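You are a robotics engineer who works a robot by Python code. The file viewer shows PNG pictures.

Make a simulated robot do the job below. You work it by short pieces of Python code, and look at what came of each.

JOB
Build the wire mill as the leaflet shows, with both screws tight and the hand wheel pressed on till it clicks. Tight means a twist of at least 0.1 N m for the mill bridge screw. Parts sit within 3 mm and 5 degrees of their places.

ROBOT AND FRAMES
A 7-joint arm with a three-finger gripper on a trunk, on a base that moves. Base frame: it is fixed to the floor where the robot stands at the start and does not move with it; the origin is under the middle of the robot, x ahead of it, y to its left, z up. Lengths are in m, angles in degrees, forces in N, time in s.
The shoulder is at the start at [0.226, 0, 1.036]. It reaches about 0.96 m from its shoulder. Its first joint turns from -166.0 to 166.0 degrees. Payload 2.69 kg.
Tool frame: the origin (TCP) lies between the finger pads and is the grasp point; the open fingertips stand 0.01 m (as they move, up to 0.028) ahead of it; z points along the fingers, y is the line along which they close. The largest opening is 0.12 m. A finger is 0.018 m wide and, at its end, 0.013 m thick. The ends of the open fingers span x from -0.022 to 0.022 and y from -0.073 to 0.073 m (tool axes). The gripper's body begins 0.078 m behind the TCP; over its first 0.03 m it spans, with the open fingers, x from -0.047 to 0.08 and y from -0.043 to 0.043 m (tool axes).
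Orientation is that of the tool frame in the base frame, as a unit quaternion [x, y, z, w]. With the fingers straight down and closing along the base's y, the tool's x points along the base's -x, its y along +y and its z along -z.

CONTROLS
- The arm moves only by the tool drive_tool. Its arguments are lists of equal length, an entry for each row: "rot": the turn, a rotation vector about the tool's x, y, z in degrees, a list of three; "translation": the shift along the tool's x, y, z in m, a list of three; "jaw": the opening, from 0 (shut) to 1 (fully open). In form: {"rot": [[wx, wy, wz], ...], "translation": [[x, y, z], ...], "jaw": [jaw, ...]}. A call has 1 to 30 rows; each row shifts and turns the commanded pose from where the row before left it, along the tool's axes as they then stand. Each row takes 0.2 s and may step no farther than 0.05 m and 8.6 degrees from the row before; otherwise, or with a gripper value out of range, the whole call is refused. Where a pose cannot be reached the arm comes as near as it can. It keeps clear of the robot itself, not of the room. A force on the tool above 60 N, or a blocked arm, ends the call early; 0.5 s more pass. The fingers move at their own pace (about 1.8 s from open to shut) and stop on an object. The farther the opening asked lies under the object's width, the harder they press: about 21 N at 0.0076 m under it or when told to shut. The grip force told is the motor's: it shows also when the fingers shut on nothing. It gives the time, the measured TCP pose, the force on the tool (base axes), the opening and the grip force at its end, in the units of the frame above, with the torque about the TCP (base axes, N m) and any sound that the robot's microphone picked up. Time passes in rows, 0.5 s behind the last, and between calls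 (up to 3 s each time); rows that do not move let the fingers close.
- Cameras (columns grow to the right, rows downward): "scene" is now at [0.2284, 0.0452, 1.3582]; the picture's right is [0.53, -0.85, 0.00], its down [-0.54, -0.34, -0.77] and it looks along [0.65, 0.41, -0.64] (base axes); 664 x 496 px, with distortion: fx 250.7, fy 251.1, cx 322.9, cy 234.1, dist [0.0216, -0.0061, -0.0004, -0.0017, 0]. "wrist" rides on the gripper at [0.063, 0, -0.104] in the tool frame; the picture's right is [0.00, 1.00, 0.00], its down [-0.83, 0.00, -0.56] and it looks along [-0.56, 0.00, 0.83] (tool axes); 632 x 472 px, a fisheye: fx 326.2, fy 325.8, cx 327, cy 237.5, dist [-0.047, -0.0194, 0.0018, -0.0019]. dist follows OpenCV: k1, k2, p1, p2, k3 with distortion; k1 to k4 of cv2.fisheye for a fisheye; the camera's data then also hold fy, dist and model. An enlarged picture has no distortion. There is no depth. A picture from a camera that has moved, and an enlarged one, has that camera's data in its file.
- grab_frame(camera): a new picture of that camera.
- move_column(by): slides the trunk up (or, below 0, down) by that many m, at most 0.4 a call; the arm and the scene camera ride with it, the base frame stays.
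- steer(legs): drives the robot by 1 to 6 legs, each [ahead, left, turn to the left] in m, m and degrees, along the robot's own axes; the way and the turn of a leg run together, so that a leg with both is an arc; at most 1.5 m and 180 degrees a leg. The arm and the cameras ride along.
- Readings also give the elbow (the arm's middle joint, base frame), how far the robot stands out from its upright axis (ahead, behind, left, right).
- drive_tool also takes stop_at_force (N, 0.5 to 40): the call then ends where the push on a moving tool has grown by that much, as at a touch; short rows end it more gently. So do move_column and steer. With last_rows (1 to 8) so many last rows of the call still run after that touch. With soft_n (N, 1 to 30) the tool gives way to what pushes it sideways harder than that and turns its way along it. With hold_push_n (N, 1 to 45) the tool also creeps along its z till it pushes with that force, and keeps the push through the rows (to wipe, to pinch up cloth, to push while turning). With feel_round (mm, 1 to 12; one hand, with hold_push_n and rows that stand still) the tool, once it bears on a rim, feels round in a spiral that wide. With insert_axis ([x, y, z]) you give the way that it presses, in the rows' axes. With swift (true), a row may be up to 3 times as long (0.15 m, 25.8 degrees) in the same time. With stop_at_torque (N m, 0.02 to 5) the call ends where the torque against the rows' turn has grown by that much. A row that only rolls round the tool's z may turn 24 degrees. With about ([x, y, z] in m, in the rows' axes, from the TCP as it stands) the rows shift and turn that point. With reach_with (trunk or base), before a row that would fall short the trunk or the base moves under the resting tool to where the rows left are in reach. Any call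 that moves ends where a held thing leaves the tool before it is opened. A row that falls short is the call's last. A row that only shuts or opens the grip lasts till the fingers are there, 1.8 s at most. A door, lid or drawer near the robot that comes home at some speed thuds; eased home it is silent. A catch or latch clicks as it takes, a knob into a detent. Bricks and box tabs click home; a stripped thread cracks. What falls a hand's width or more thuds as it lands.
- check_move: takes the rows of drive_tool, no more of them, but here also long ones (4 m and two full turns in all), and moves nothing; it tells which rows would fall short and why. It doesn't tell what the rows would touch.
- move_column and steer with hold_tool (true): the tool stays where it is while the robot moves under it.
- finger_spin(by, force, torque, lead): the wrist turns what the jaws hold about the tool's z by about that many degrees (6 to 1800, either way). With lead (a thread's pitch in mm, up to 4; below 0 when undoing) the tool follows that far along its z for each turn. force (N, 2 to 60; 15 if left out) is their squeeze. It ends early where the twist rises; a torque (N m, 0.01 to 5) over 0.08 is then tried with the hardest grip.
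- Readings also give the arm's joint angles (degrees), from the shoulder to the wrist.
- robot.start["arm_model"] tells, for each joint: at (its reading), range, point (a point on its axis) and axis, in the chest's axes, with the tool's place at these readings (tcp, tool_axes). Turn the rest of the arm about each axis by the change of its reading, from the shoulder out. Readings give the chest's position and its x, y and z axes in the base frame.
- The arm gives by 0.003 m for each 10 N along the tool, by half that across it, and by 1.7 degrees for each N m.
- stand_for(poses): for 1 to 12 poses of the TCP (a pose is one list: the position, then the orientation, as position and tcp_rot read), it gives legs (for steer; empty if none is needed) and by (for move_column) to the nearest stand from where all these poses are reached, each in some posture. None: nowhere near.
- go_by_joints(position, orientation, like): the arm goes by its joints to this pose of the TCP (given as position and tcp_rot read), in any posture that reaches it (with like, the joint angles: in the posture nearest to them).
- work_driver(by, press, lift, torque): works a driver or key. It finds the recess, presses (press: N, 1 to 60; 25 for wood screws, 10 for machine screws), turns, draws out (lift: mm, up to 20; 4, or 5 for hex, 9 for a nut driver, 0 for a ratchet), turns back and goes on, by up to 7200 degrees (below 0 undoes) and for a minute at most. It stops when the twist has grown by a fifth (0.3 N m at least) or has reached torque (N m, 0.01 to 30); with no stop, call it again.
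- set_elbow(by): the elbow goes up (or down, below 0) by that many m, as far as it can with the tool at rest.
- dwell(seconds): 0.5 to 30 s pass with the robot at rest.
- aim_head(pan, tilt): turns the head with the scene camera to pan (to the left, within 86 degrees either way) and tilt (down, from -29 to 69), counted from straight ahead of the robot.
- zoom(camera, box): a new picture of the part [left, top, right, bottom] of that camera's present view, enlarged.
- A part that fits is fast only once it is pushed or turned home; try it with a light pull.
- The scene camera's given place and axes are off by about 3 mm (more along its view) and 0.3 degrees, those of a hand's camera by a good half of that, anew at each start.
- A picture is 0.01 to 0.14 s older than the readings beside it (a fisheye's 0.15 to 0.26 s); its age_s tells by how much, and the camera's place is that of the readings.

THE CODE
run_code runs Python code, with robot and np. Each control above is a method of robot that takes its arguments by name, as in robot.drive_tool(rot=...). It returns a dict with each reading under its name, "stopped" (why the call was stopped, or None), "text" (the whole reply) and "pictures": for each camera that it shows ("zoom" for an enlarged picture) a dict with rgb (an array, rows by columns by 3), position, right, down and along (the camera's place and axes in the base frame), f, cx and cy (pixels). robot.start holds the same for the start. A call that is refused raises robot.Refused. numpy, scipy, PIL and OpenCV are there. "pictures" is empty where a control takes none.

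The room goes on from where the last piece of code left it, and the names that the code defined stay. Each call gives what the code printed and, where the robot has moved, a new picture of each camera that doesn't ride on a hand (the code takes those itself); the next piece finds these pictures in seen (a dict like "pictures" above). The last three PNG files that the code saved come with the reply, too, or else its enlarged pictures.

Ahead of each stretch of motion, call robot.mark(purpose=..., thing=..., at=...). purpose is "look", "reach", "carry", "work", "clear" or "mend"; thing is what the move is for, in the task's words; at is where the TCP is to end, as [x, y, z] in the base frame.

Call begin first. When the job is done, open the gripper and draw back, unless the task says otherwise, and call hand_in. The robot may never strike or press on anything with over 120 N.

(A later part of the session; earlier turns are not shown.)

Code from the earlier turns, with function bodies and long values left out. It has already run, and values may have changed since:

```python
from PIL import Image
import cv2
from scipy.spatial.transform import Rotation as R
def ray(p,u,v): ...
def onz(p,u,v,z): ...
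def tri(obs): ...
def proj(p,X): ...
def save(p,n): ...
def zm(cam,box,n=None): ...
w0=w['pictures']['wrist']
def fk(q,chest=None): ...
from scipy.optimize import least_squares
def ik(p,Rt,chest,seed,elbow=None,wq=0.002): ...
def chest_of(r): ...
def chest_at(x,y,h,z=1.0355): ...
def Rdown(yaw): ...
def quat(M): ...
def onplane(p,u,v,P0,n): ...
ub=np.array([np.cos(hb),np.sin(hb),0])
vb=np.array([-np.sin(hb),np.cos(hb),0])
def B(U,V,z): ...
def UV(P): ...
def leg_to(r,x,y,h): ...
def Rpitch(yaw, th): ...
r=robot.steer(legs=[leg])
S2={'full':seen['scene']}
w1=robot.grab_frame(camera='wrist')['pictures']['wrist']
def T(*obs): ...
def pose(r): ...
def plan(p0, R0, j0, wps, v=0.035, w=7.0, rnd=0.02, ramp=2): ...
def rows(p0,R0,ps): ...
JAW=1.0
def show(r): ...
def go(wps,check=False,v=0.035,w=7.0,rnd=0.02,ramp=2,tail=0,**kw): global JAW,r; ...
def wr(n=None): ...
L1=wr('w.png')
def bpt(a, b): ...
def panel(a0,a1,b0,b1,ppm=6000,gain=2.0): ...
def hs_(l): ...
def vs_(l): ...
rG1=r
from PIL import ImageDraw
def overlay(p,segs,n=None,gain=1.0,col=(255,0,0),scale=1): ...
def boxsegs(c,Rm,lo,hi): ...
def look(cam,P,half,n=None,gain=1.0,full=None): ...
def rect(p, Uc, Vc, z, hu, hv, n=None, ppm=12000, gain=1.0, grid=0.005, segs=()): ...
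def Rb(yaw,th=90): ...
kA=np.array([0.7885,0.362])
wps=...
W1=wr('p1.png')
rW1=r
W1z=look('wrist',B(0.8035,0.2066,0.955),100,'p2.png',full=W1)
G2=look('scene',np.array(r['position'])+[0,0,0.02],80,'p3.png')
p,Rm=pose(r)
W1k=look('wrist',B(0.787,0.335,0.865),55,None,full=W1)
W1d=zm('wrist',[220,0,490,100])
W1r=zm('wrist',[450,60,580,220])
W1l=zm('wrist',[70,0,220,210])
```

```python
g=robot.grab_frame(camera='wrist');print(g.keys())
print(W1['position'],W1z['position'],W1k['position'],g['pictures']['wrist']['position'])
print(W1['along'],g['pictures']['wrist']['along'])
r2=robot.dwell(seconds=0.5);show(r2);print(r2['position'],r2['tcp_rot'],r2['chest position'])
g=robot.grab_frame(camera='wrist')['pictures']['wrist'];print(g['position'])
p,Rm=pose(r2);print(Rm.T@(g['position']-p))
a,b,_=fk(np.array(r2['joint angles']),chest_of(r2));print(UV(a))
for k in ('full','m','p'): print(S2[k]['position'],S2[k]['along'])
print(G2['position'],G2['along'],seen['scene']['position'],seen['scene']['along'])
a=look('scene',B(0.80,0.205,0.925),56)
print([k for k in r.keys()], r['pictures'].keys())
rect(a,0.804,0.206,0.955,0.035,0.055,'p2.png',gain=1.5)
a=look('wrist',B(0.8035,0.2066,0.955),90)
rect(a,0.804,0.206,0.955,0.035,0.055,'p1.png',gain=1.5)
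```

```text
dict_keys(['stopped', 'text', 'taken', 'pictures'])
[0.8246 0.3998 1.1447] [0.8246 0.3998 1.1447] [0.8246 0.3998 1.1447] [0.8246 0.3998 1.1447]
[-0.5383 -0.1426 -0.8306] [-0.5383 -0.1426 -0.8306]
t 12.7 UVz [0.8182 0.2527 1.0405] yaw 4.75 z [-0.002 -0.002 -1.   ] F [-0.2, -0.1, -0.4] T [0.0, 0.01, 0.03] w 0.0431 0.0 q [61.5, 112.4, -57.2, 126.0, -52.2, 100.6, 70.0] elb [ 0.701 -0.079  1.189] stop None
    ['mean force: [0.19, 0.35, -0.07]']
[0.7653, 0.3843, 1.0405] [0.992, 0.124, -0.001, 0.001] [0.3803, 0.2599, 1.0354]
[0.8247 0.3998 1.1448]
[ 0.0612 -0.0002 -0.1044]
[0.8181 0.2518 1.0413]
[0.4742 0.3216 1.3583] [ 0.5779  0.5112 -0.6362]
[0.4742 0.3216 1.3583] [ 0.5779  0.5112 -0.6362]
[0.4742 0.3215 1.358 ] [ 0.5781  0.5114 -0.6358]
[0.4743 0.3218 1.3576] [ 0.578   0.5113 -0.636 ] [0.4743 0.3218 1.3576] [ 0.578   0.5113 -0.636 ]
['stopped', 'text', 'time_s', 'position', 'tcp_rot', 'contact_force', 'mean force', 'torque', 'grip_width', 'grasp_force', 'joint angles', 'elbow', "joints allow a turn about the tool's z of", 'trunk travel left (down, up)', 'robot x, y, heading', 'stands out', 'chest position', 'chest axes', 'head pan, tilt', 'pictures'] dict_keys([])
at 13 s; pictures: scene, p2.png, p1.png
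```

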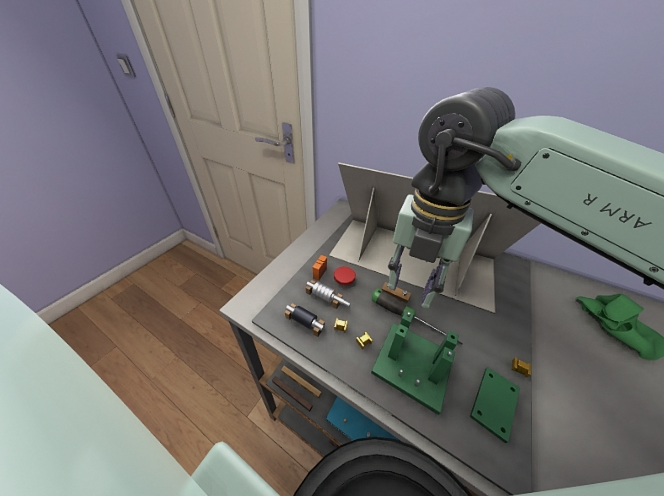

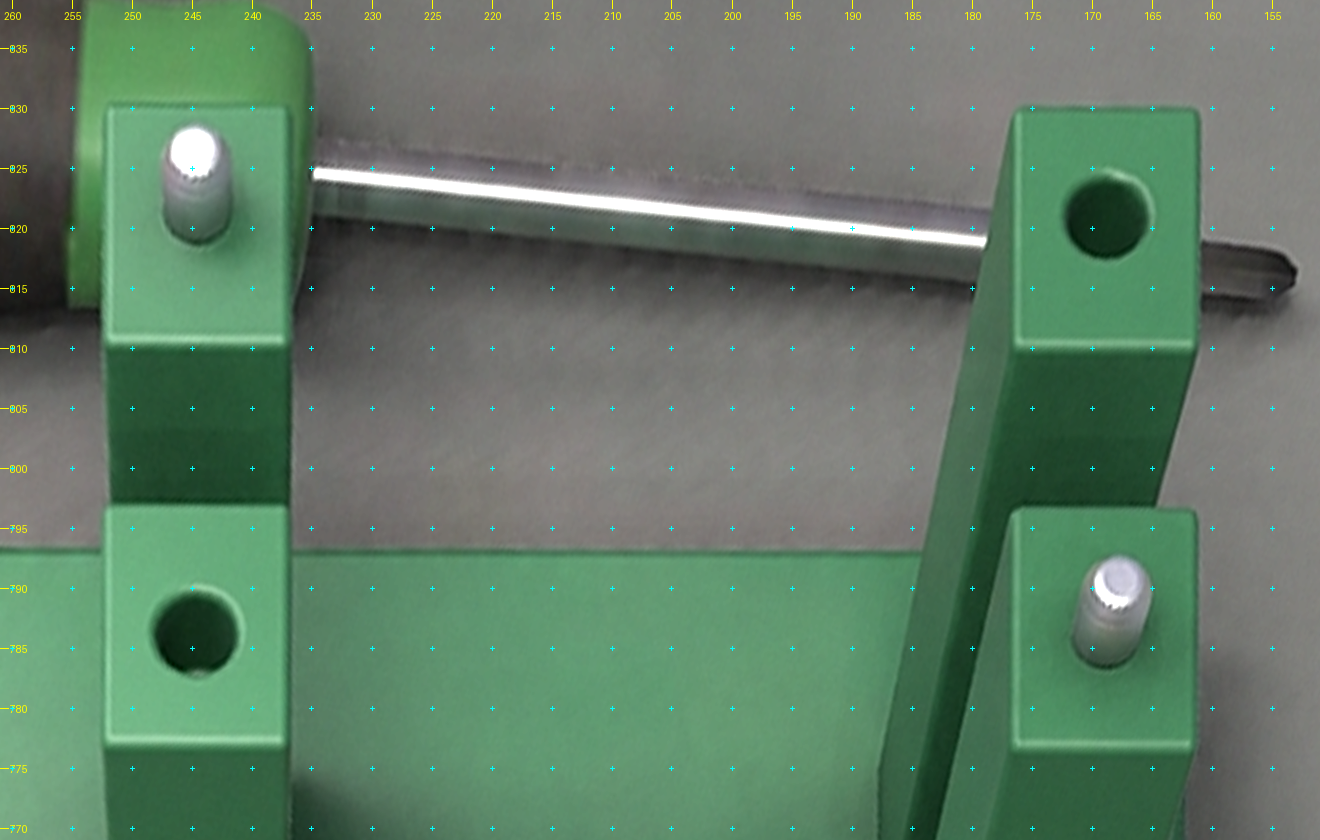

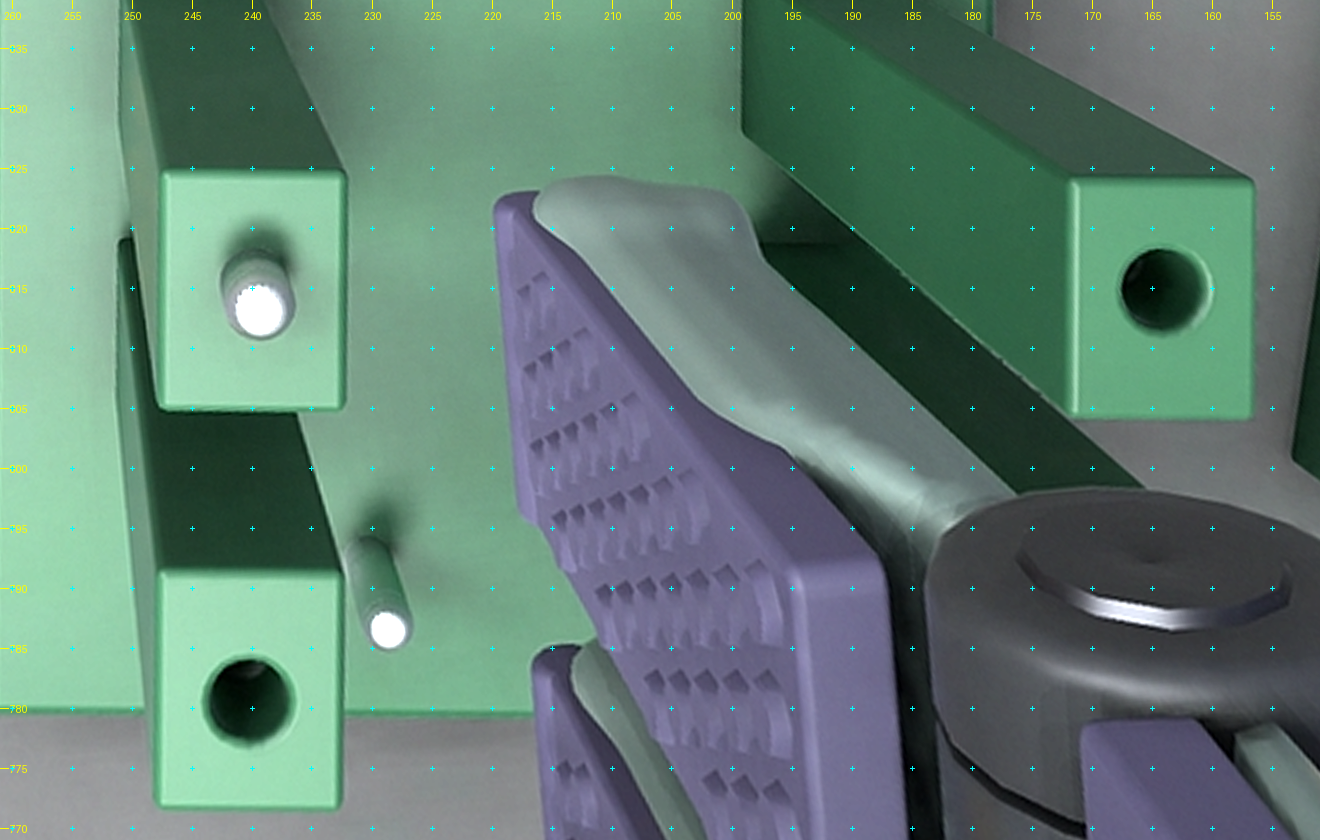

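```python
r=r2
fa=zm('wrist',[235,160,305,280]);fb=zm('wrist',[355,135,455,310])
def big(p,n,s=2,gain=1.6): Image.fromarray(np.clip(p['rgb']*float(gain),0,255).astype(np.uint8)).resize((p['rgb'].shape[1]*s,p['rgb'].shape[0]*s),Image.LANCZOS).save(n)
big(fa,'p1.png');big(fb,'p2.png')
for pp,rr in ((w0,robot.start),(L1,rG1),(W1,rW1)):
    p,Rm=pose(rr);print(Rm.T@(pp['position']-p),Rm.T@pp['right'],Rm.T@pp['along'])
```

```text
[ 0.064  -0.0009 -0.1044] [0.005  1.     0.0005] [-0.5558  0.0023  0.8312]
[ 0.0622 -0.0012 -0.1038] [ 0.0066  1.     -0.0008] [-0.5568  0.0044  0.8306]
[ 0.0612 -0.0002 -0.1044] [ 0.005   1.     -0.0018] [-0.555   0.0043  0.8319]
at 13 s; pictures: p1.png, p2.png
```

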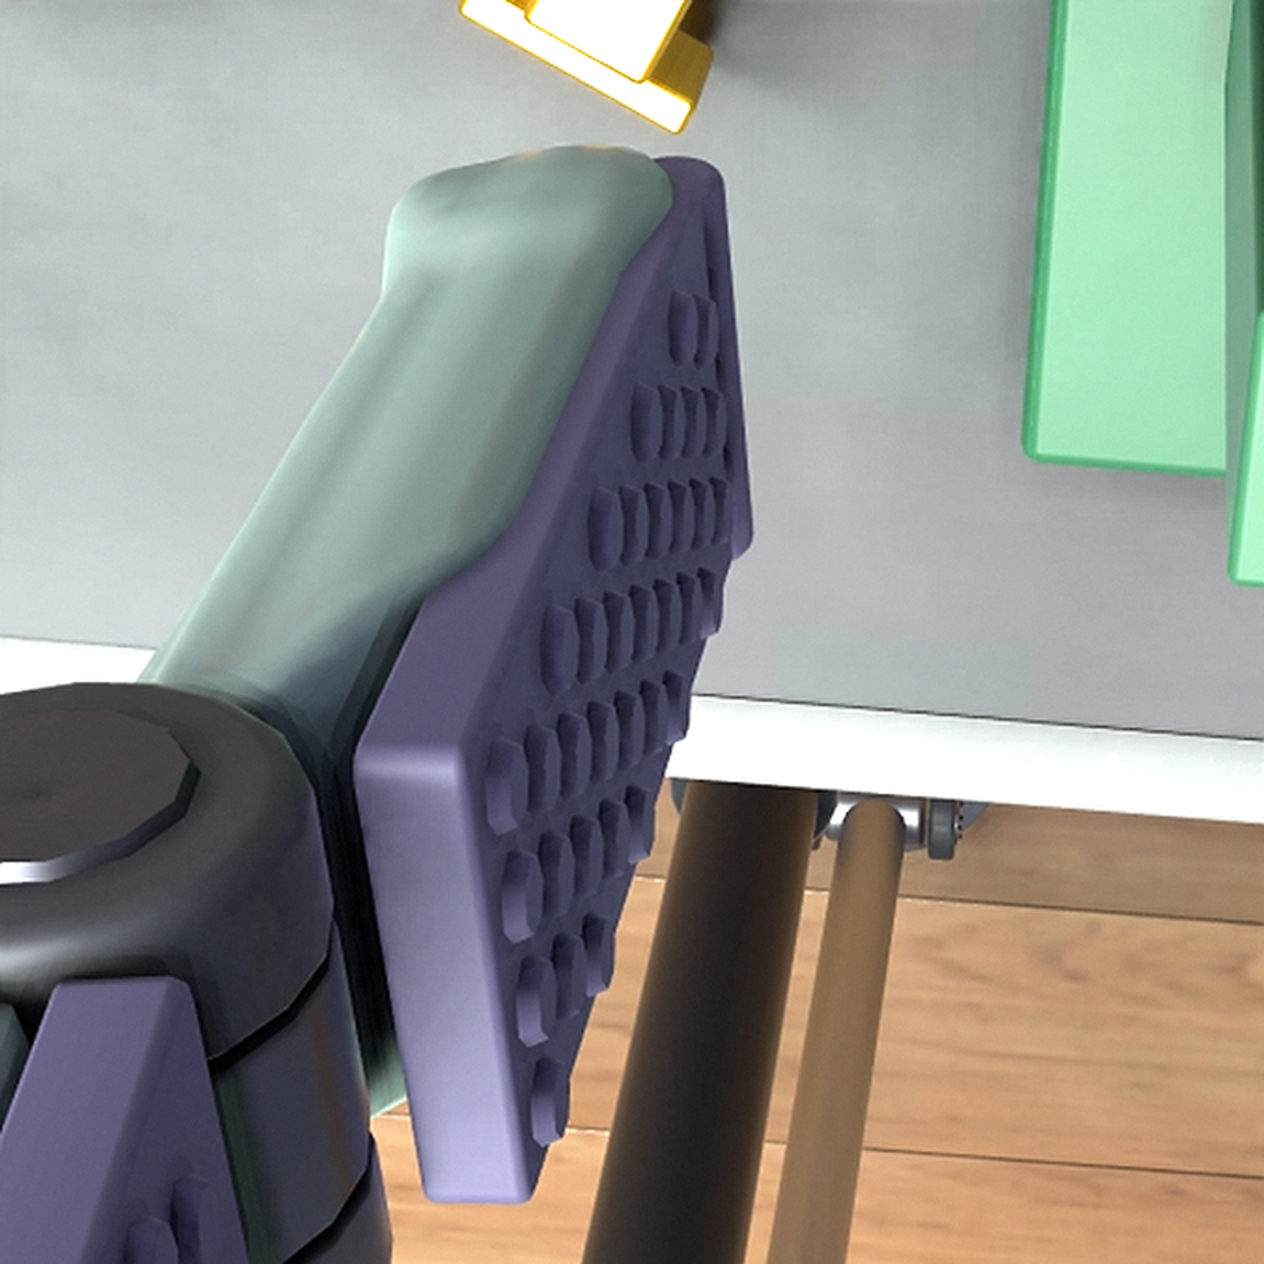

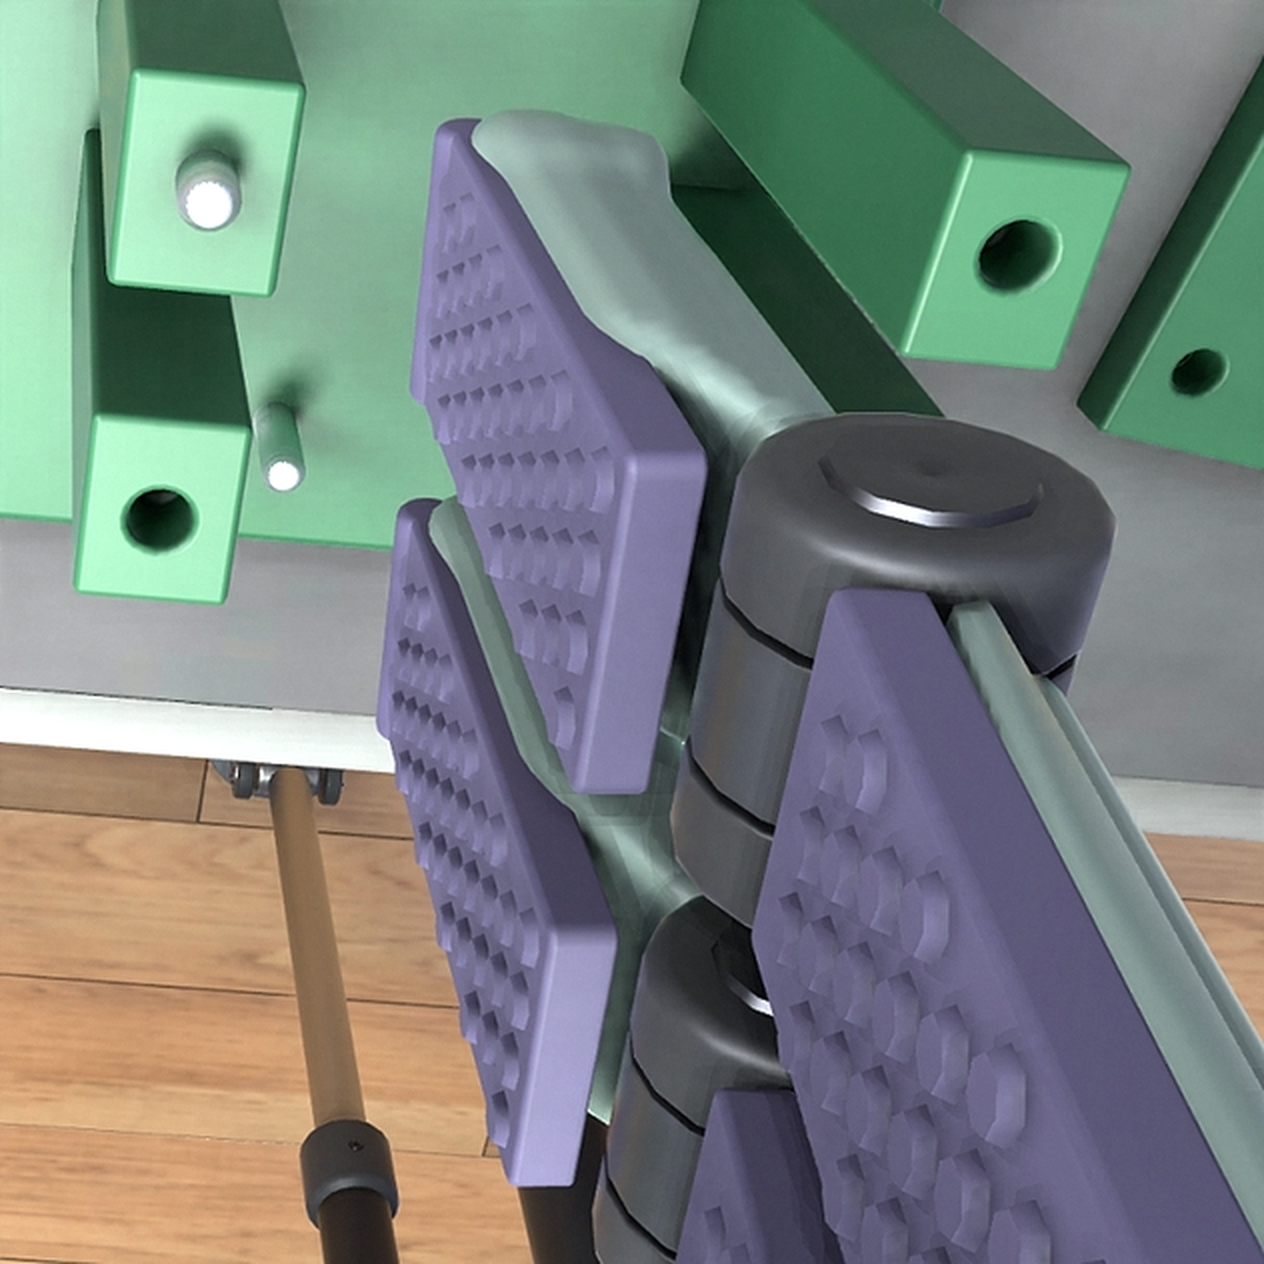

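```python
def camR(p): 
    M=np.stack([p['right'],p['down'],p['along']],1);u,s,vt=np.linalg.svd(M);return u@vt
def pdir(p,u,v):
    o,d=ray(p,u,v);return camR(p).T@d
ms=[];mr=[]
for pp,rr in ((w0,robot.start),(L1,rG1),(W1,rW1),(w1,dict(position=[0.8579,0.2789,1.1389],tcp_rot=[0.82,0.572,0,-0.002]))):
    p,Rm=pose(rr);ms.append(Rm.T@(pp['position']-p));mr.append(Rm.T@camR(pp))
print(np.array(ms));M0=np.mean(ms,0);MR0=R.from_matrix(mr).mean().as_matrix()
h2=lambda u,v:((u+.5)/2-.5,(v+.5)/2-.5)
obs=[(fa,720,160,0,-1,1,1),(fa,752,555,0,-1,-1,1),(fa,461,748,0,-1,1,0),(fa,533,1200,0,-1,-1,0),
(fb,437,121,1,1,1,1),(fb,411,398,1,1,-1,1),(fb,627,456,1,1,1,0),(fb,579,793,1,1,-1,0),
(fb,398,501,-1,1,1,1),(fb,378,736,-1,1,-1,1),(fb,551,931,-1,1,1,0),(fb,508,1187,-1,1,-1,0)]
def f(x):
    t=M0+x[:3];Rc=R.from_rotvec(x[3:6]).as_matrix()@MR0;hw,zt,zb,ph,sp=x[6:]
    res=[]
    for pp,u,v,fx,sy,sx,tip in obs:
        X=np.array([fx*sp+sx*ph,sy*hw,zt if tip else zb]);d=Rc@pdir(pp,*h2(u,v));e=(X-t)-d*((X-t)@d);res+=list(e/0.00015)
    return np.r_[res,x[:3]/0.002,x[3:6]/0.003,(sp-0.013)/0.0002,(ph-0.009)/0.0005,(hw-0.022)/0.0005]
s=least_squares(f,[0,0,0,0,0,0,0.022,0.028,-0.01,0.009,0.013],x_scale=0.001)
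print(M0,s.x[:3],np.degrees(s.x[3:6]),s.x[6:],np.sqrt(np.mean(s.fun[:36]**2))*0.15)
print(np.sqrt(np.diag(np.linalg.inv(s.jac.T@s.jac))))
```

```text
[[ 0.064  -0.0009 -0.1044]
 [ 0.0622 -0.0012 -0.1038]
 [ 0.0612 -0.0002 -0.1044]
 [ 0.0631 -0.0015 -0.1045]]
[ 0.0626 -0.001  -0.1043] [-0.0048 -0.0005  0.    ] [-0.3339  1.0336 -0.1926] [ 0.0215  0.0208 -0.0244  0.0086  0.0124] 0.4348005528706487
[0.0007 0.0002 0.002  0.0016 0.0025 0.0017 0.0003 0.0026 0.0022 0.0001
 0.0001]
at 13 s; pictures: none, as the robot has not moved
```

```python
for pp,u,v,fx,sy,sx,tip in obs:
    d=MR0@pdir(pp,*h2(u,v));X=M0+d*((fx*0.013+sx*0.009)-M0[0])/d[0];Y=M0+d*((sy*0.022)-M0[1])/d[1]
    print(fx,sy,sx,tip,X,Y)
def f(x):
    t=M0+x[:3];Rc=R.from_rotvec(x[3:6]).as_matrix()@MR0;hw,zt,zb,ph,sp,hb_,pb=x[6:]
    res=[]
    for pp,u,v,fx,sy,sx,tip in obs:
        X=np.array([fx*sp+sx*(ph if tip else pb),sy*(hw if tip else hb_),zt if tip else zb]);d=Rc@pdir(pp,*h2(u,v));e=(X-t)-d*((X-t)@d);res+=list(e/0.00015)
    return np.r_[res,x[:3]/0.002,x[3:6]/0.003,(sp-0.013)/0.0002,(ph-0.009)/0.0005,(pb-0.009)/0.0005,(hw-0.022)/0.002]
s=least_squares(f,[0,0,0,0,0,0,0.022,0.028,-0.01,0.009,0.013,0.022,0.009],x_scale=0.001)
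print(M0,s.x[:3],np.degrees(s.x[3:6]),s.x[6:],np.sqrt(np.mean(s.fun[:36]**2))*0.15)
print(s.fun[:36].reshape(-1,3)*0.15)
```

```text
0 -1 1 1 [ 0.009  -0.0221  0.0257] [ 0.0091 -0.022   0.0253]
0 -1 -1 1 [-0.009  -0.0219  0.0239] [-0.0095 -0.022   0.0247]
0 -1 1 0 [ 0.009  -0.024  -0.0204] [ 0.0137 -0.022  -0.0277]
0 -1 -1 0 [-0.009  -0.0239 -0.0203] [-0.0032 -0.022  -0.0271]
1 1 1 1 [0.022  0.0214 0.0251] [0.021  0.022  0.0284]
1 1 -1 1 [0.004  0.0214 0.0245] [0.0025 0.022  0.0278]
1 1 1 0 [ 0.022   0.0231 -0.0209] [ 0.0238  0.022  -0.0247]
1 1 -1 0 [ 0.004   0.0236 -0.0205] [ 0.0077  0.022  -0.0258]
-1 1 1 1 [-0.004   0.0214  0.0254] [-0.0058  0.022   0.0288]
-1 1 -1 1 [-0.022   0.0214  0.0237] [-0.0244  0.022   0.0274]
-1 1 1 0 [-0.004   0.0231 -0.021 ] [-0.0008  0.022  -0.025 ]
-1 1 -1 0 [-0.022   0.0232 -0.0208] [-0.0179  0.022  -0.0249]
[ 0.0626 -0.001  -0.1043] [-0.0006  0.0004  0.    ] [ 0.0747  0.0595 -0.0664] [ 0.0215  0.0238 -0.0212  0.0093  0.013   0.0234  0.0088] 0.0946968987290045
[[-0.0589 -0.0149 -0.0267]
 [ 0.0901  0.045   0.0576]
 [-0.151   0.0725 -0.0764]
 [-0.0677 -0.103  -0.0858]
 [ 0.1897  0.0954  0.0429]
 [-0.1722 -0.053  -0.069 ]
 [ 0.0915  0.1282  0.0076]
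 [-0.0112 -0.2211  0.0567]
 [-0.1384  0.113  -0.0903]
 [ 0.0973 -0.1225  0.0854]
 [ 0.0613  0.0164  0.0442]
 [ 0.0663  0.0461  0.0537]]
at 13 s; pictures: none, as the robot has not moved
```

```python
DM=s.x[:3].copy();DR=R.from_rotvec(s.x[3:6]).as_matrix()
def hand(p):
    # TCP pose from a raw wrist picture's camera place
    Rm=camR(p)@MR0.T;return np.array(p['position'])-Rm@M0,Rm
def fix(p):
    if p.get('fixed'): return p
    t,Rm=hand(p);Rc=Rm@DR@MR0;q=dict(p);q.update(position=t+Rm@(M0+DM),right=Rc[:,0],down=Rc[:,1],along=Rc[:,2],fixed=True,tcp=t,Rt=Rm);return q
_zm=zm
def zm(cam,box,n=None):
    p=_zm(cam,box,n);return fix(p) if cam=='wrist' else p
def wr(n=None):
    p=fix(robot.grab_frame(camera='wrist')['pictures']['wrist'])
    if n: save(p,n)
    return p
def here():
    p=wr();return p['tcp'],p['Rt']
def yawof(Rm): return np.degrees(np.arctan2(Rm[1,0],Rm[0,0]))-9.5
def go(wps,check=False,v=0.035,w=7.0,rnd=0.02,ramp=2,tail=0,start=None,**kw):
    global r,JAW
    p0,R0=start or here();ps=plan(p0,R0,JAW,wps,v,w,rnd,ramp);ps+=[ps[-1]]*tail
    if check:
        print(len(ps),robot.check_move(**rows(p0,R0,ps[:30]))['text']);return ps
    while ps:
        c,ps=ps[:30],ps[30:]
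        r=robot.drive_tool(**rows(p0,R0,c),**kw);JAW=c[-1][2];p0,R0=c[-1][:2]
        if r['stopped']: break
    show(r);t,Rm=here();print('   cam-tcp',UV(t),'err mm',(UV(t)-UV(wps[-1][0]))*1000,'rot err',np.degrees(R.from_matrix(Rm@wps[-1][1].T).as_rotvec()).round(2))
W1k=fix(W1k);W1z=fix(W1z);W1=fix(W1);W1d=fix(W1d);W1r=fix(W1r);W1l=fix(W1l);W1p=fix(a)
go([(B(0.79,0.345,0.99),Rb(14),0.33),(B(0.7835,0.3575,0.925),Rb(16),0.33)])
W2=wr('p1.png')
W2k=look('wrist',B(0.7835,0.3575,0.865),60,full=W2)
rect(W2k,0.7835,0.3575,0.871,0.022,0.025,'p2.png',ppm=16000)
W2p=look('wrist',B(0.80,0.24,0.93),70,'p3.png',full=W2)
```

```text
t 14.7 UVz [0.7844 0.3569 0.9256] yaw 15.79 z [ 0.001 -0.004 -1.   ] F [0.1, -0.3, 0.1] T [-0.01, -0.01, 0.0] w 0.0401 0.1 q [41.5, 108.8, -73.5, 135.9, -65.2, 87.6, 80.7] elb [ 0.794 -0.004  1.162] stop None
    ["joints allow a turn about the tool's z of: [100.0, -260.0]"]
   cam-tcp [0.7836 0.3569 0.925 ] err mm [ 0.0956 -0.5832  0.0418] rot err [-0.09 -0.04 -0.23]
at 15 s; pictures: scene, p1.png, p2.png, p3.png
```

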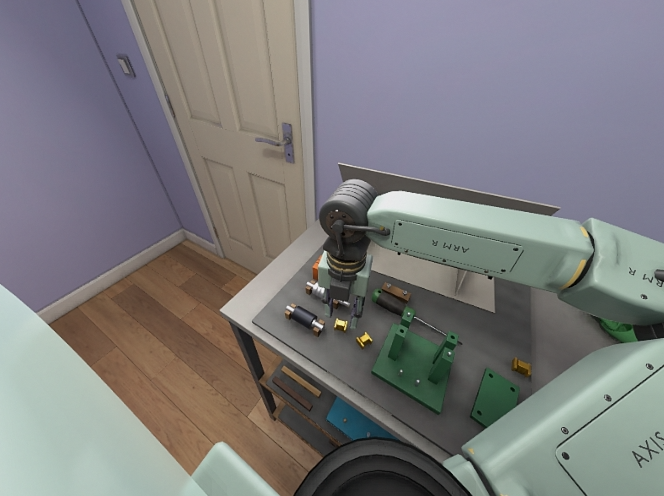

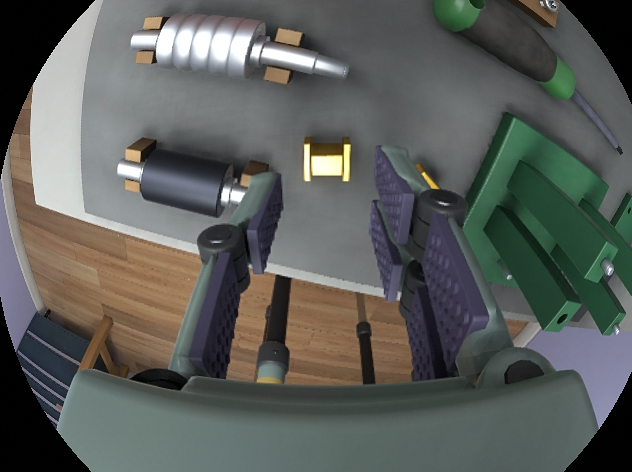

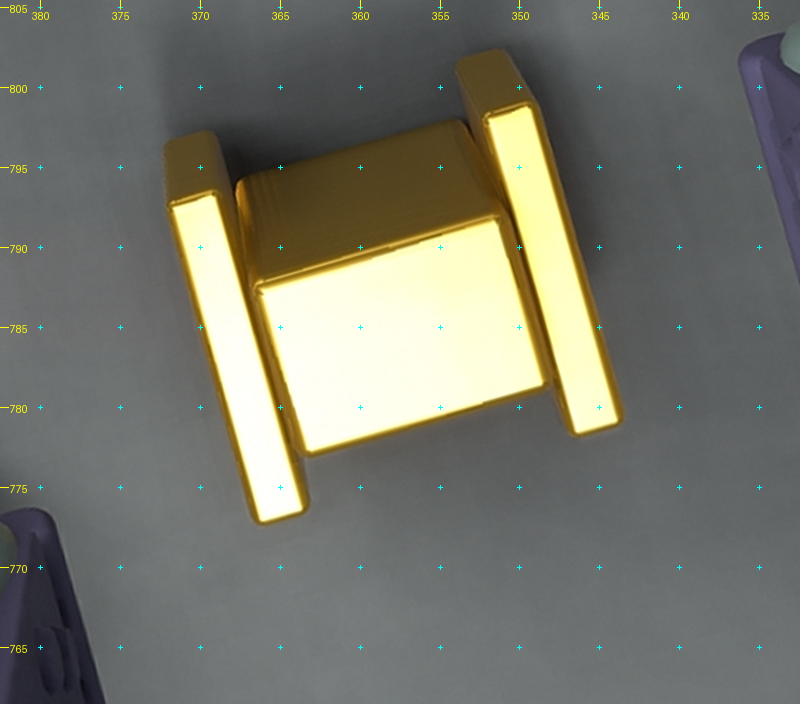

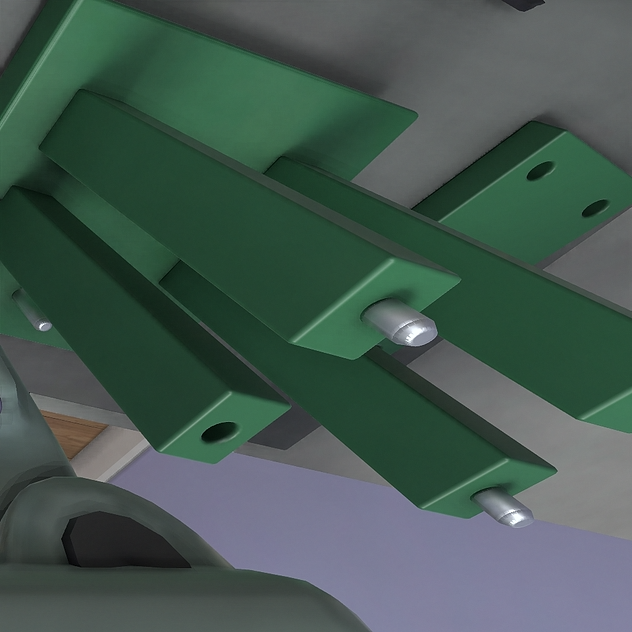

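```python
print('hole NL',T((W1z,123,434),(W2p,220,432)))
print('pin FL',T((W1z,142,312),(W2p,424,336)))
print('post FL corner fl',T((W1z,113,262),(W2p,395,258)))
print('post FL corner fr',T((W1z,179,266),(W2p,461,278)))
print('post FL base fl',T((W1z,105,180),(W2p,80,90)))
print('plate FR',T((W1z,454,134),(W2p,418,114)))
print('gpin L',T((W1z,171,417),(W2p,45,326)))
def rp(p,Uc,Vc,z,hu,hv,ppm,x,y):
    uv=proj(p,B(Uc+hu-y/ppm,Vc+hv-x/ppm,z))[0];return (p,uv[0],uv[1])
im=rect(W1k,0.7835,0.3575,0.871,0.022,0.025,'p1.png',ppm=16000,grid=0)
```

```text
hole NL (array([0.7804, 0.2399, 0.954 ]), [0.0007, 0.0007])
pin FL (array([0.8156, 0.2398, 0.9613]), [0.0007, 0.0007])
post FL corner fl (array([0.8244, 0.2472, 0.954 ]), [0.0008, 0.0008])
post FL corner fr (array([0.8244, 0.2319, 0.9537]), [0.0006, 0.0006])
post FL base fl (array([0.8242, 0.2476, 0.8667]), [0.0006, 0.0006])
plate FR (array([0.8466, 0.1407, 0.8641]), [0.0005, 0.0005])
gpin L (array([0.7515, 0.2172, 0.8828]), [0.0007, 0.0007])
at 15 s; pictures: p1.png
```

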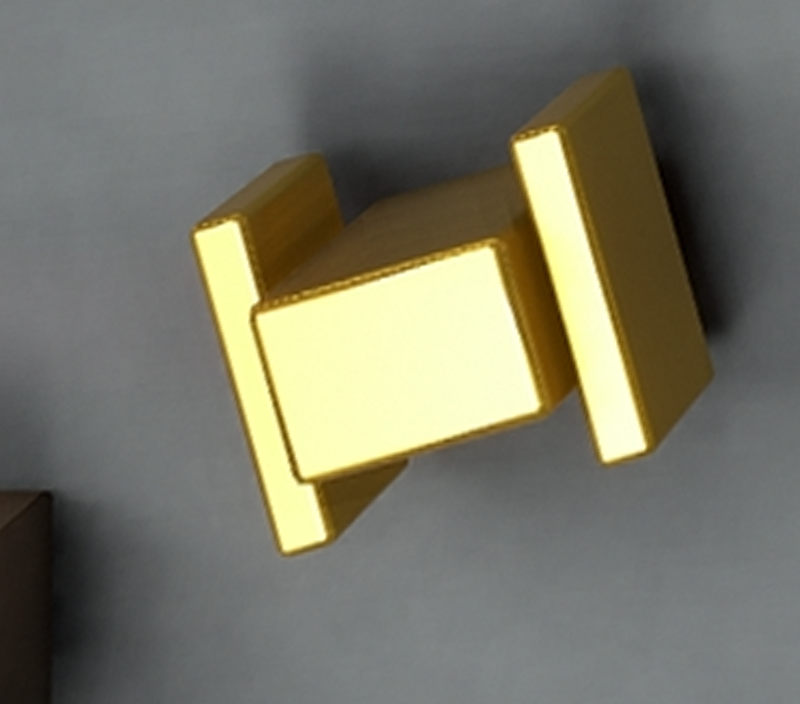

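```python
def grip(j,n=1):
    global r,JAW
    r=robot.drive_tool(rot=[[0,0,0]]*n,translation=[[0,0,0]]*n,jaw=[j]*n);JAW=j;show(r)
Ra=Rb(15.4)
go([(B(0.7853,0.3576,0.905),Ra,0.26),(B(0.7853,0.3576,0.8845),Ra,0.26)],v=0.012,rnd=0.005,ramp=1,stop_at_force=6)
if not r['stopped']:
    grip(0.0)
    W3=wr();W3k=zm('wrist',[267,130,387,250]);big(W3k,'p1.png',gain=1.2)
```

```text
t 16.8 UVz [0.7866 0.3578 0.8853] yaw 15.79 z [-0.001 -0.004 -1.   ] F [-0.5, -0.8, 0.2] T [0.03, -0.01, -0.02] w 0.0308 0.1 q [40.4, 107.0, -80.1, 137.6, -71.2, 84.1, 81.8] elb [ 0.803 -0.003  1.145] stop None
    ["joints allow a turn about the tool's z of: [90.0, -260.0]"]
   cam-tcp [0.7853 0.3581 0.8842] err mm [ 0.0119  0.4654 -0.284 ] rot err [-0.17 -0.    0.5 ]
t 17.6 UVz [0.7868 0.3568 0.8851] yaw 15.79 z [ 0.006  0.001 -1.   ] F [0.2, 0.4, 0.9] T [0.0, 0.02, 0.02] w 0.0255 20.6 q [40.8, 107.0, -80.0, 138.0, -71.6, 83.9, 81.9] elb [ 0.801 -0.001  1.146] stop None
    ['mean force: [0.13, -0.01, -0.14]', "joints allow a turn about the tool's z of: [90.0, -260.0]"]
at 18 s; pictures: scene, p1.png
```

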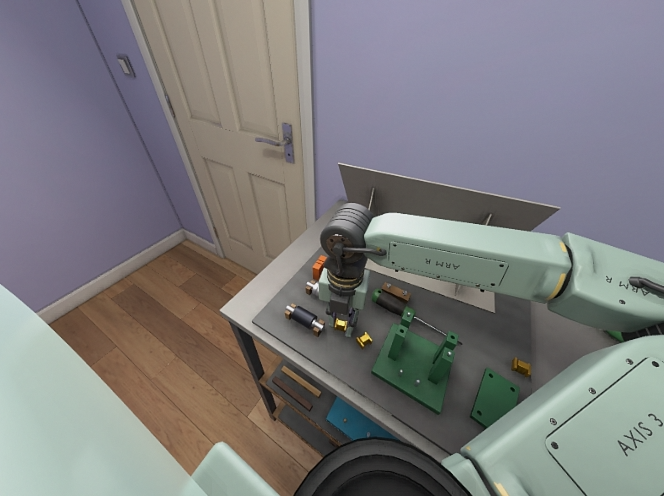

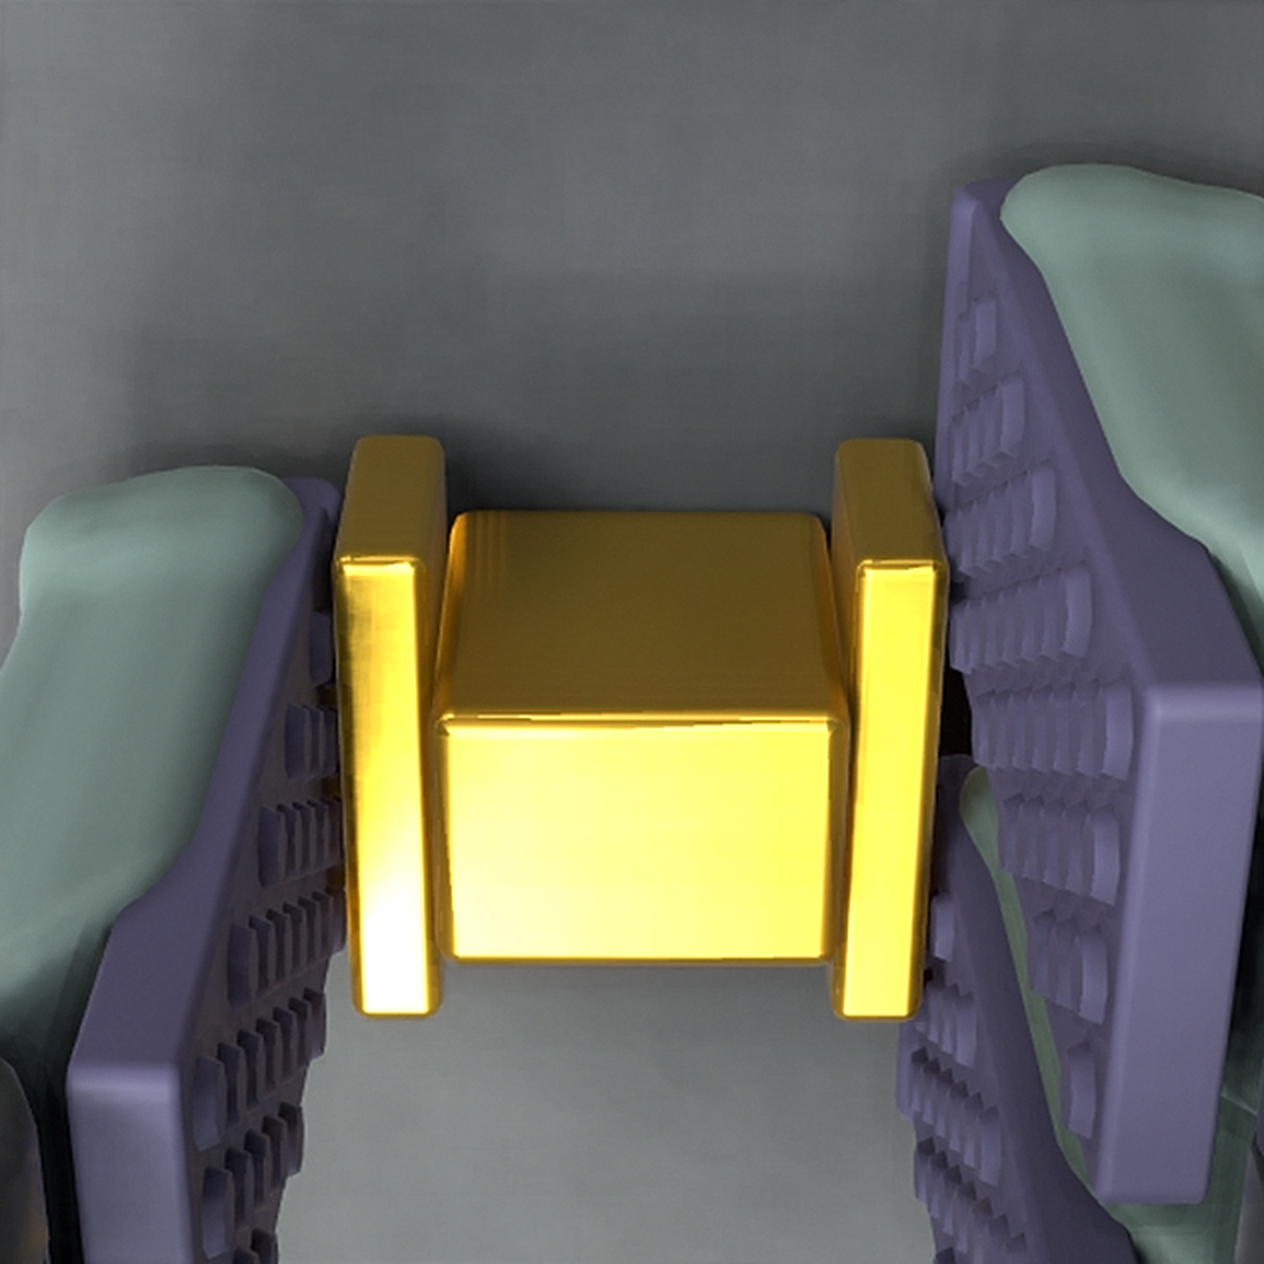

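```python
def tray(p,u,v):
    o,d=ray(p,u,v);return p['Rt'].T@(o-p['tcp']),p['Rt'].T@d
def tonz(p,u,v,z):
    o,d=tray(p,u,v);return o+d*(z-o[2])/d[2]
for nm,z,pts in (('core top',0.0115,[(437,716),(849,718),(838,965),(443,961)]),('fl top',0.0145,[(335,556),(948,560),(921,1020),(354,1017)]),('core bot',0.0315,[(455,511),(824,514)]),('fl bot',0.0285,[(353,436),(444,436),(838,438),(925,440)])):
    X=np.array([tonz(W3k,*h2(*q),z) for q in pts]);print(nm,(X*1000).round(2).tolist(),X.mean(0)*1000)
robot.mark(purpose='carry',thing='first lower bearing block',at=B(0.798,0.24,0.897).tolist())
go([(B(0.786,0.355,0.93),Rb(13),0),(B(0.792,0.325,1.005),Rb(6),0),(B(0.798,0.25,1.012),Rb(0),0),(B(0.798,0.2398,0.998),Rb(0),0)],v=0.03,rnd=0.012)
W4=wr();W4k=zm('wrist',[257,110,397,250]);big(W4k,'p1.png',gain=1.2)
```

```text
core top [[4.58, -8.04, 11.5], [4.6, 8.24, 11.5], [-6.74, 8.27, 11.5], [-6.66, -8.1, 11.5]] [-1.0549  0.0935 11.5   ]
fl top [[10.03, -12.05, 14.5], [10.02, 12.06, 14.5], [-11.25, 12.18, 14.5], [-11.26, -12.19, 14.5]] [-0.6132  0.0013 14.5   ]
core bot [[4.78, -8.25, 31.5], [4.74, 8.21, 31.5]] [ 4.7589 -0.017  31.5   ]
fl bot [[9.45, -12.38, 28.5], [9.48, -8.47, 28.5], [9.5, 8.48, 28.5], [9.43, 12.23, 28.5]] [ 9.4646 -0.033  28.5   ]
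t 20.1 UVz [0.8    0.24   0.9986] yaw -0.1 z [-0.004 -0.002 -1.   ] F [-0.1, 0.1, -0.5] T [0.01, -0.01, -0.01] w 0.0255 20.5 q [63.4, 106.1, -58.6, 133.8, -56.1, 99.9, 78.0] elb [ 0.699 -0.1    1.152] stop None
    ["joints allow a turn about the tool's z of: [50.0, -260.0]"]
   cam-tcp [0.7995 0.2398 0.997 ] err mm [ 1.4694  0.0418 -0.9999] rot err [-0.08  0.14 -0.11]
at 20 s; pictures: scene, p1.png
```

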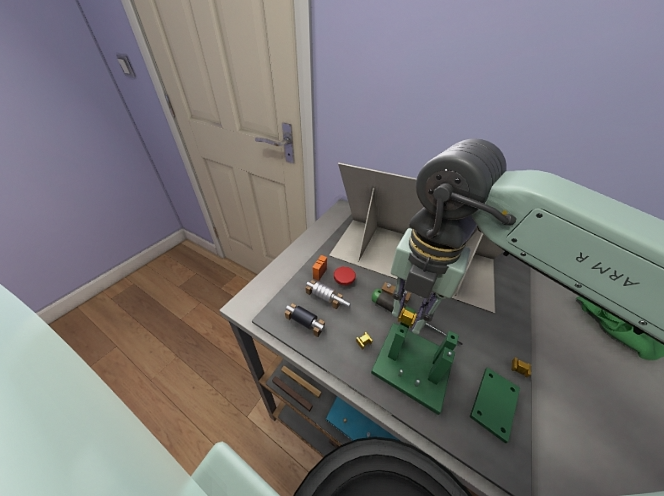

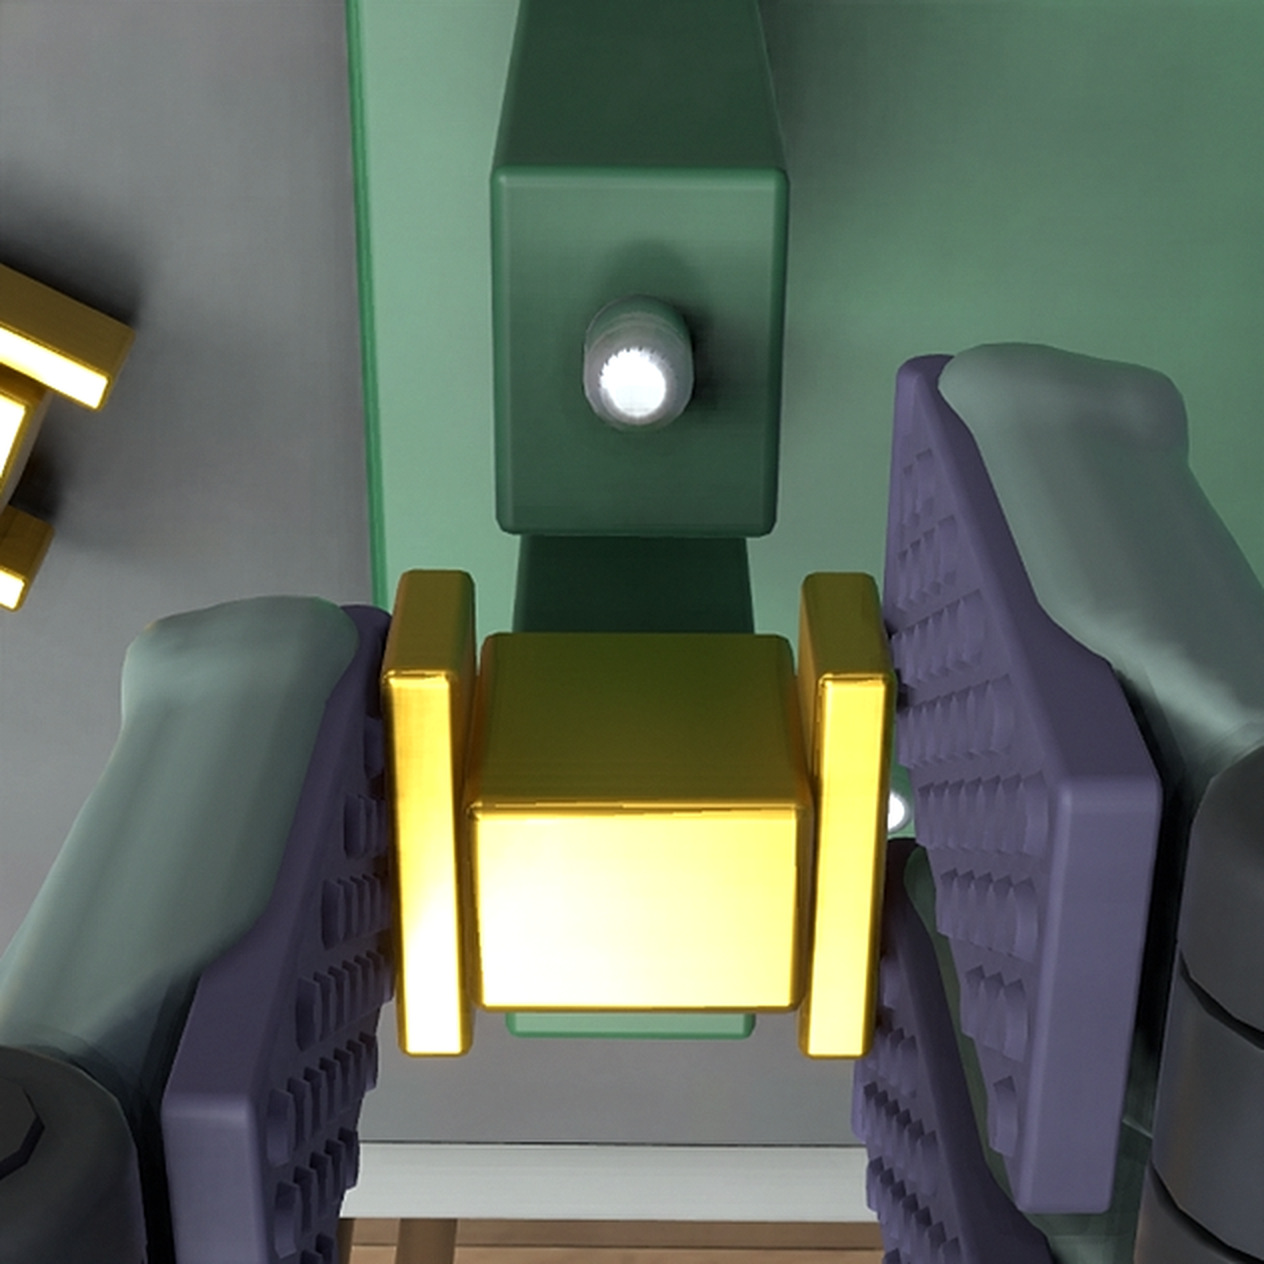

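```python
for z in (0.043,0.044):
    X=np.array([tonz(W4k,*h2(*q),z) for q in [(491,170),(790,171),(776,537),(498,535),(507,1038),(754,1038)]]);print((X*1000).round(2).tolist(),'len',(X[0,0]-X[4,0])*1000,'mid',(X[0]+X[1]+X[4]+X[5])/4*1000)
for nm,z,pts in (('core top',0.0115,[(467,802),(813,804),(807,1013),(472,1010)]),('core bot',0.0315,[(483,633),(793,635)]),('fl top',0.0145,[(384,672),(897,675),(870,1059),(399,1056)])):
    X=np.array([tonz(W4k,*h2(*q),z) for q in pts]);print(nm,(X*1000).round(2).tolist(),X.mean(0)*1000)
```

```text
[[25.82, -7.89, 43.0], [25.86, 7.81, 43.0], [5.8, 7.78, 43.0], [5.82, -7.95, 43.0], [-27.46, -8.09, 43.0], [-27.36, 7.57, 43.0]] len 53.27824942277803 mid [-0.7859 -0.1544 43.    ]
[[25.57, -7.94, 44.0], [25.62, 7.86, 44.0], [5.42, 7.84, 44.0], [5.44, -8.0, 44.0], [-28.07, -8.15, 44.0], [-27.97, 7.62, 44.0]] len 53.64003489606333 mid [-1.2127 -0.1514 44.    ]
core top [[4.69, -8.12, 11.5], [4.69, 8.21, 11.5], [-6.77, 8.4, 11.5], [-6.71, -8.19, 11.5]] [-1.0229  0.0737 11.5   ]
core bot [[4.75, -8.3, 31.5], [4.75, 8.23, 31.5]] [ 4.7505 -0.033  31.5   ]
fl top [[9.94, -12.03, 14.5], [9.95, 12.1, 14.5], [-11.28, 11.99, 14.5], [-11.26, -12.21, 14.5]] [-0.6604 -0.0401 14.5   ]
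at 20 s; pictures: none, as the robot has not moved
```

```python
t,Rm=here();t1=t+Rm@[0.0003,-0.00015,0]
go([(t1+[0,0,-0.006],Rm,0),(np.r_[t1[:2],0.894],Rm,0)],v=0.005,rnd=0,ramp=1,stop_at_force=4)
W5=wr('p1.png');G=look('scene',B(0.803,0.245,0.89),56,'p2.png',gain=1.3)
```

```text
t 21.4 UVz [0.7997 0.2407 0.9893] yaw -0.1 z [-0.004 -0.002 -1.   ] F [-0.8, 0.2, 0.6] T [0.03, 0.03, 0.0] w 0.0255 20.4 q [63.5, 105.6, -59.6, 134.7, -57.1, 99.1, 78.2] elb [ 0.696 -0.1    1.151] stop stopped in row 4: the force on the tool changed by as much as was asked; the commanded pose now lies on the row's line, as far along as the tool got
    ["joints allow a turn about the tool's z of: [60.0, -260.0]", "stopped in row 4: the force on the tool changed by as much as was asked; the commanded pose now lies on the row's line, as far along as the tool got"]
   cam-tcp [0.7989 0.2398 0.9879] err mm [-0.8864 -0.1954 93.8872] rot err [ 0.02 -0.01  0.08]
at 21 s; pictures: scene, p1.png, p2.png
```

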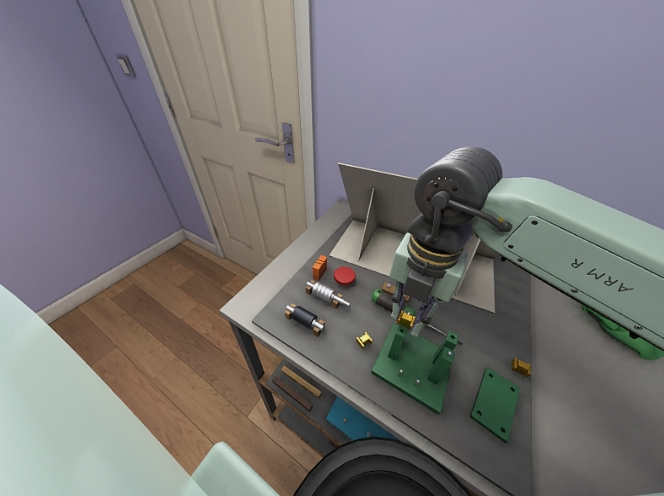

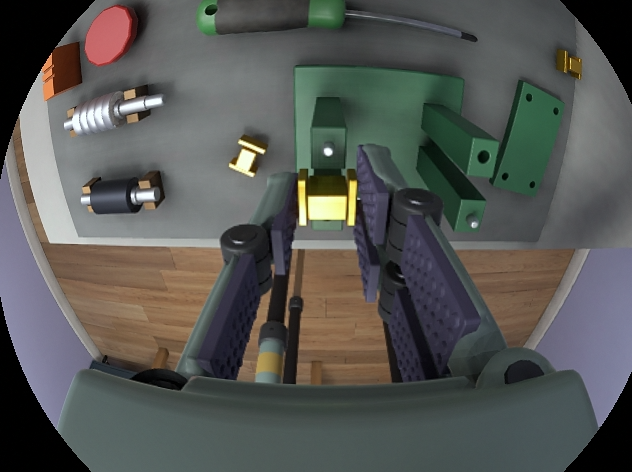

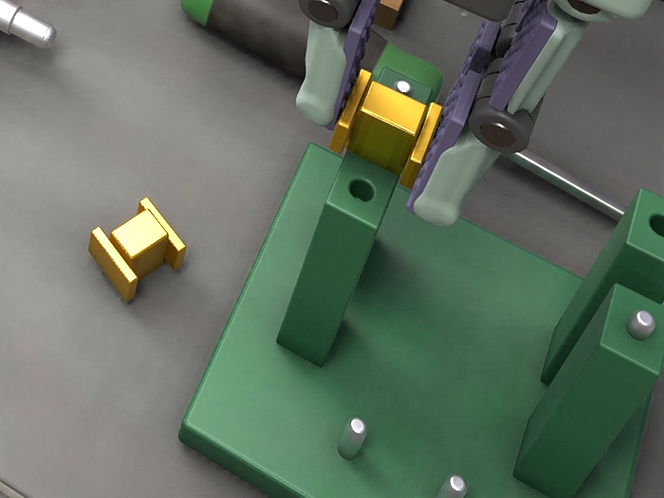

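```python
W5k=zm('wrist',[272,120,382,240]);big(W5k,'p1.png',gain=1.2)
G=look('scene',B(0.803,0.245,0.96),30,None);big(G,'p2.png',gain=1.3)
```

```text
at 21 s; pictures: p1.png, p2.png
```

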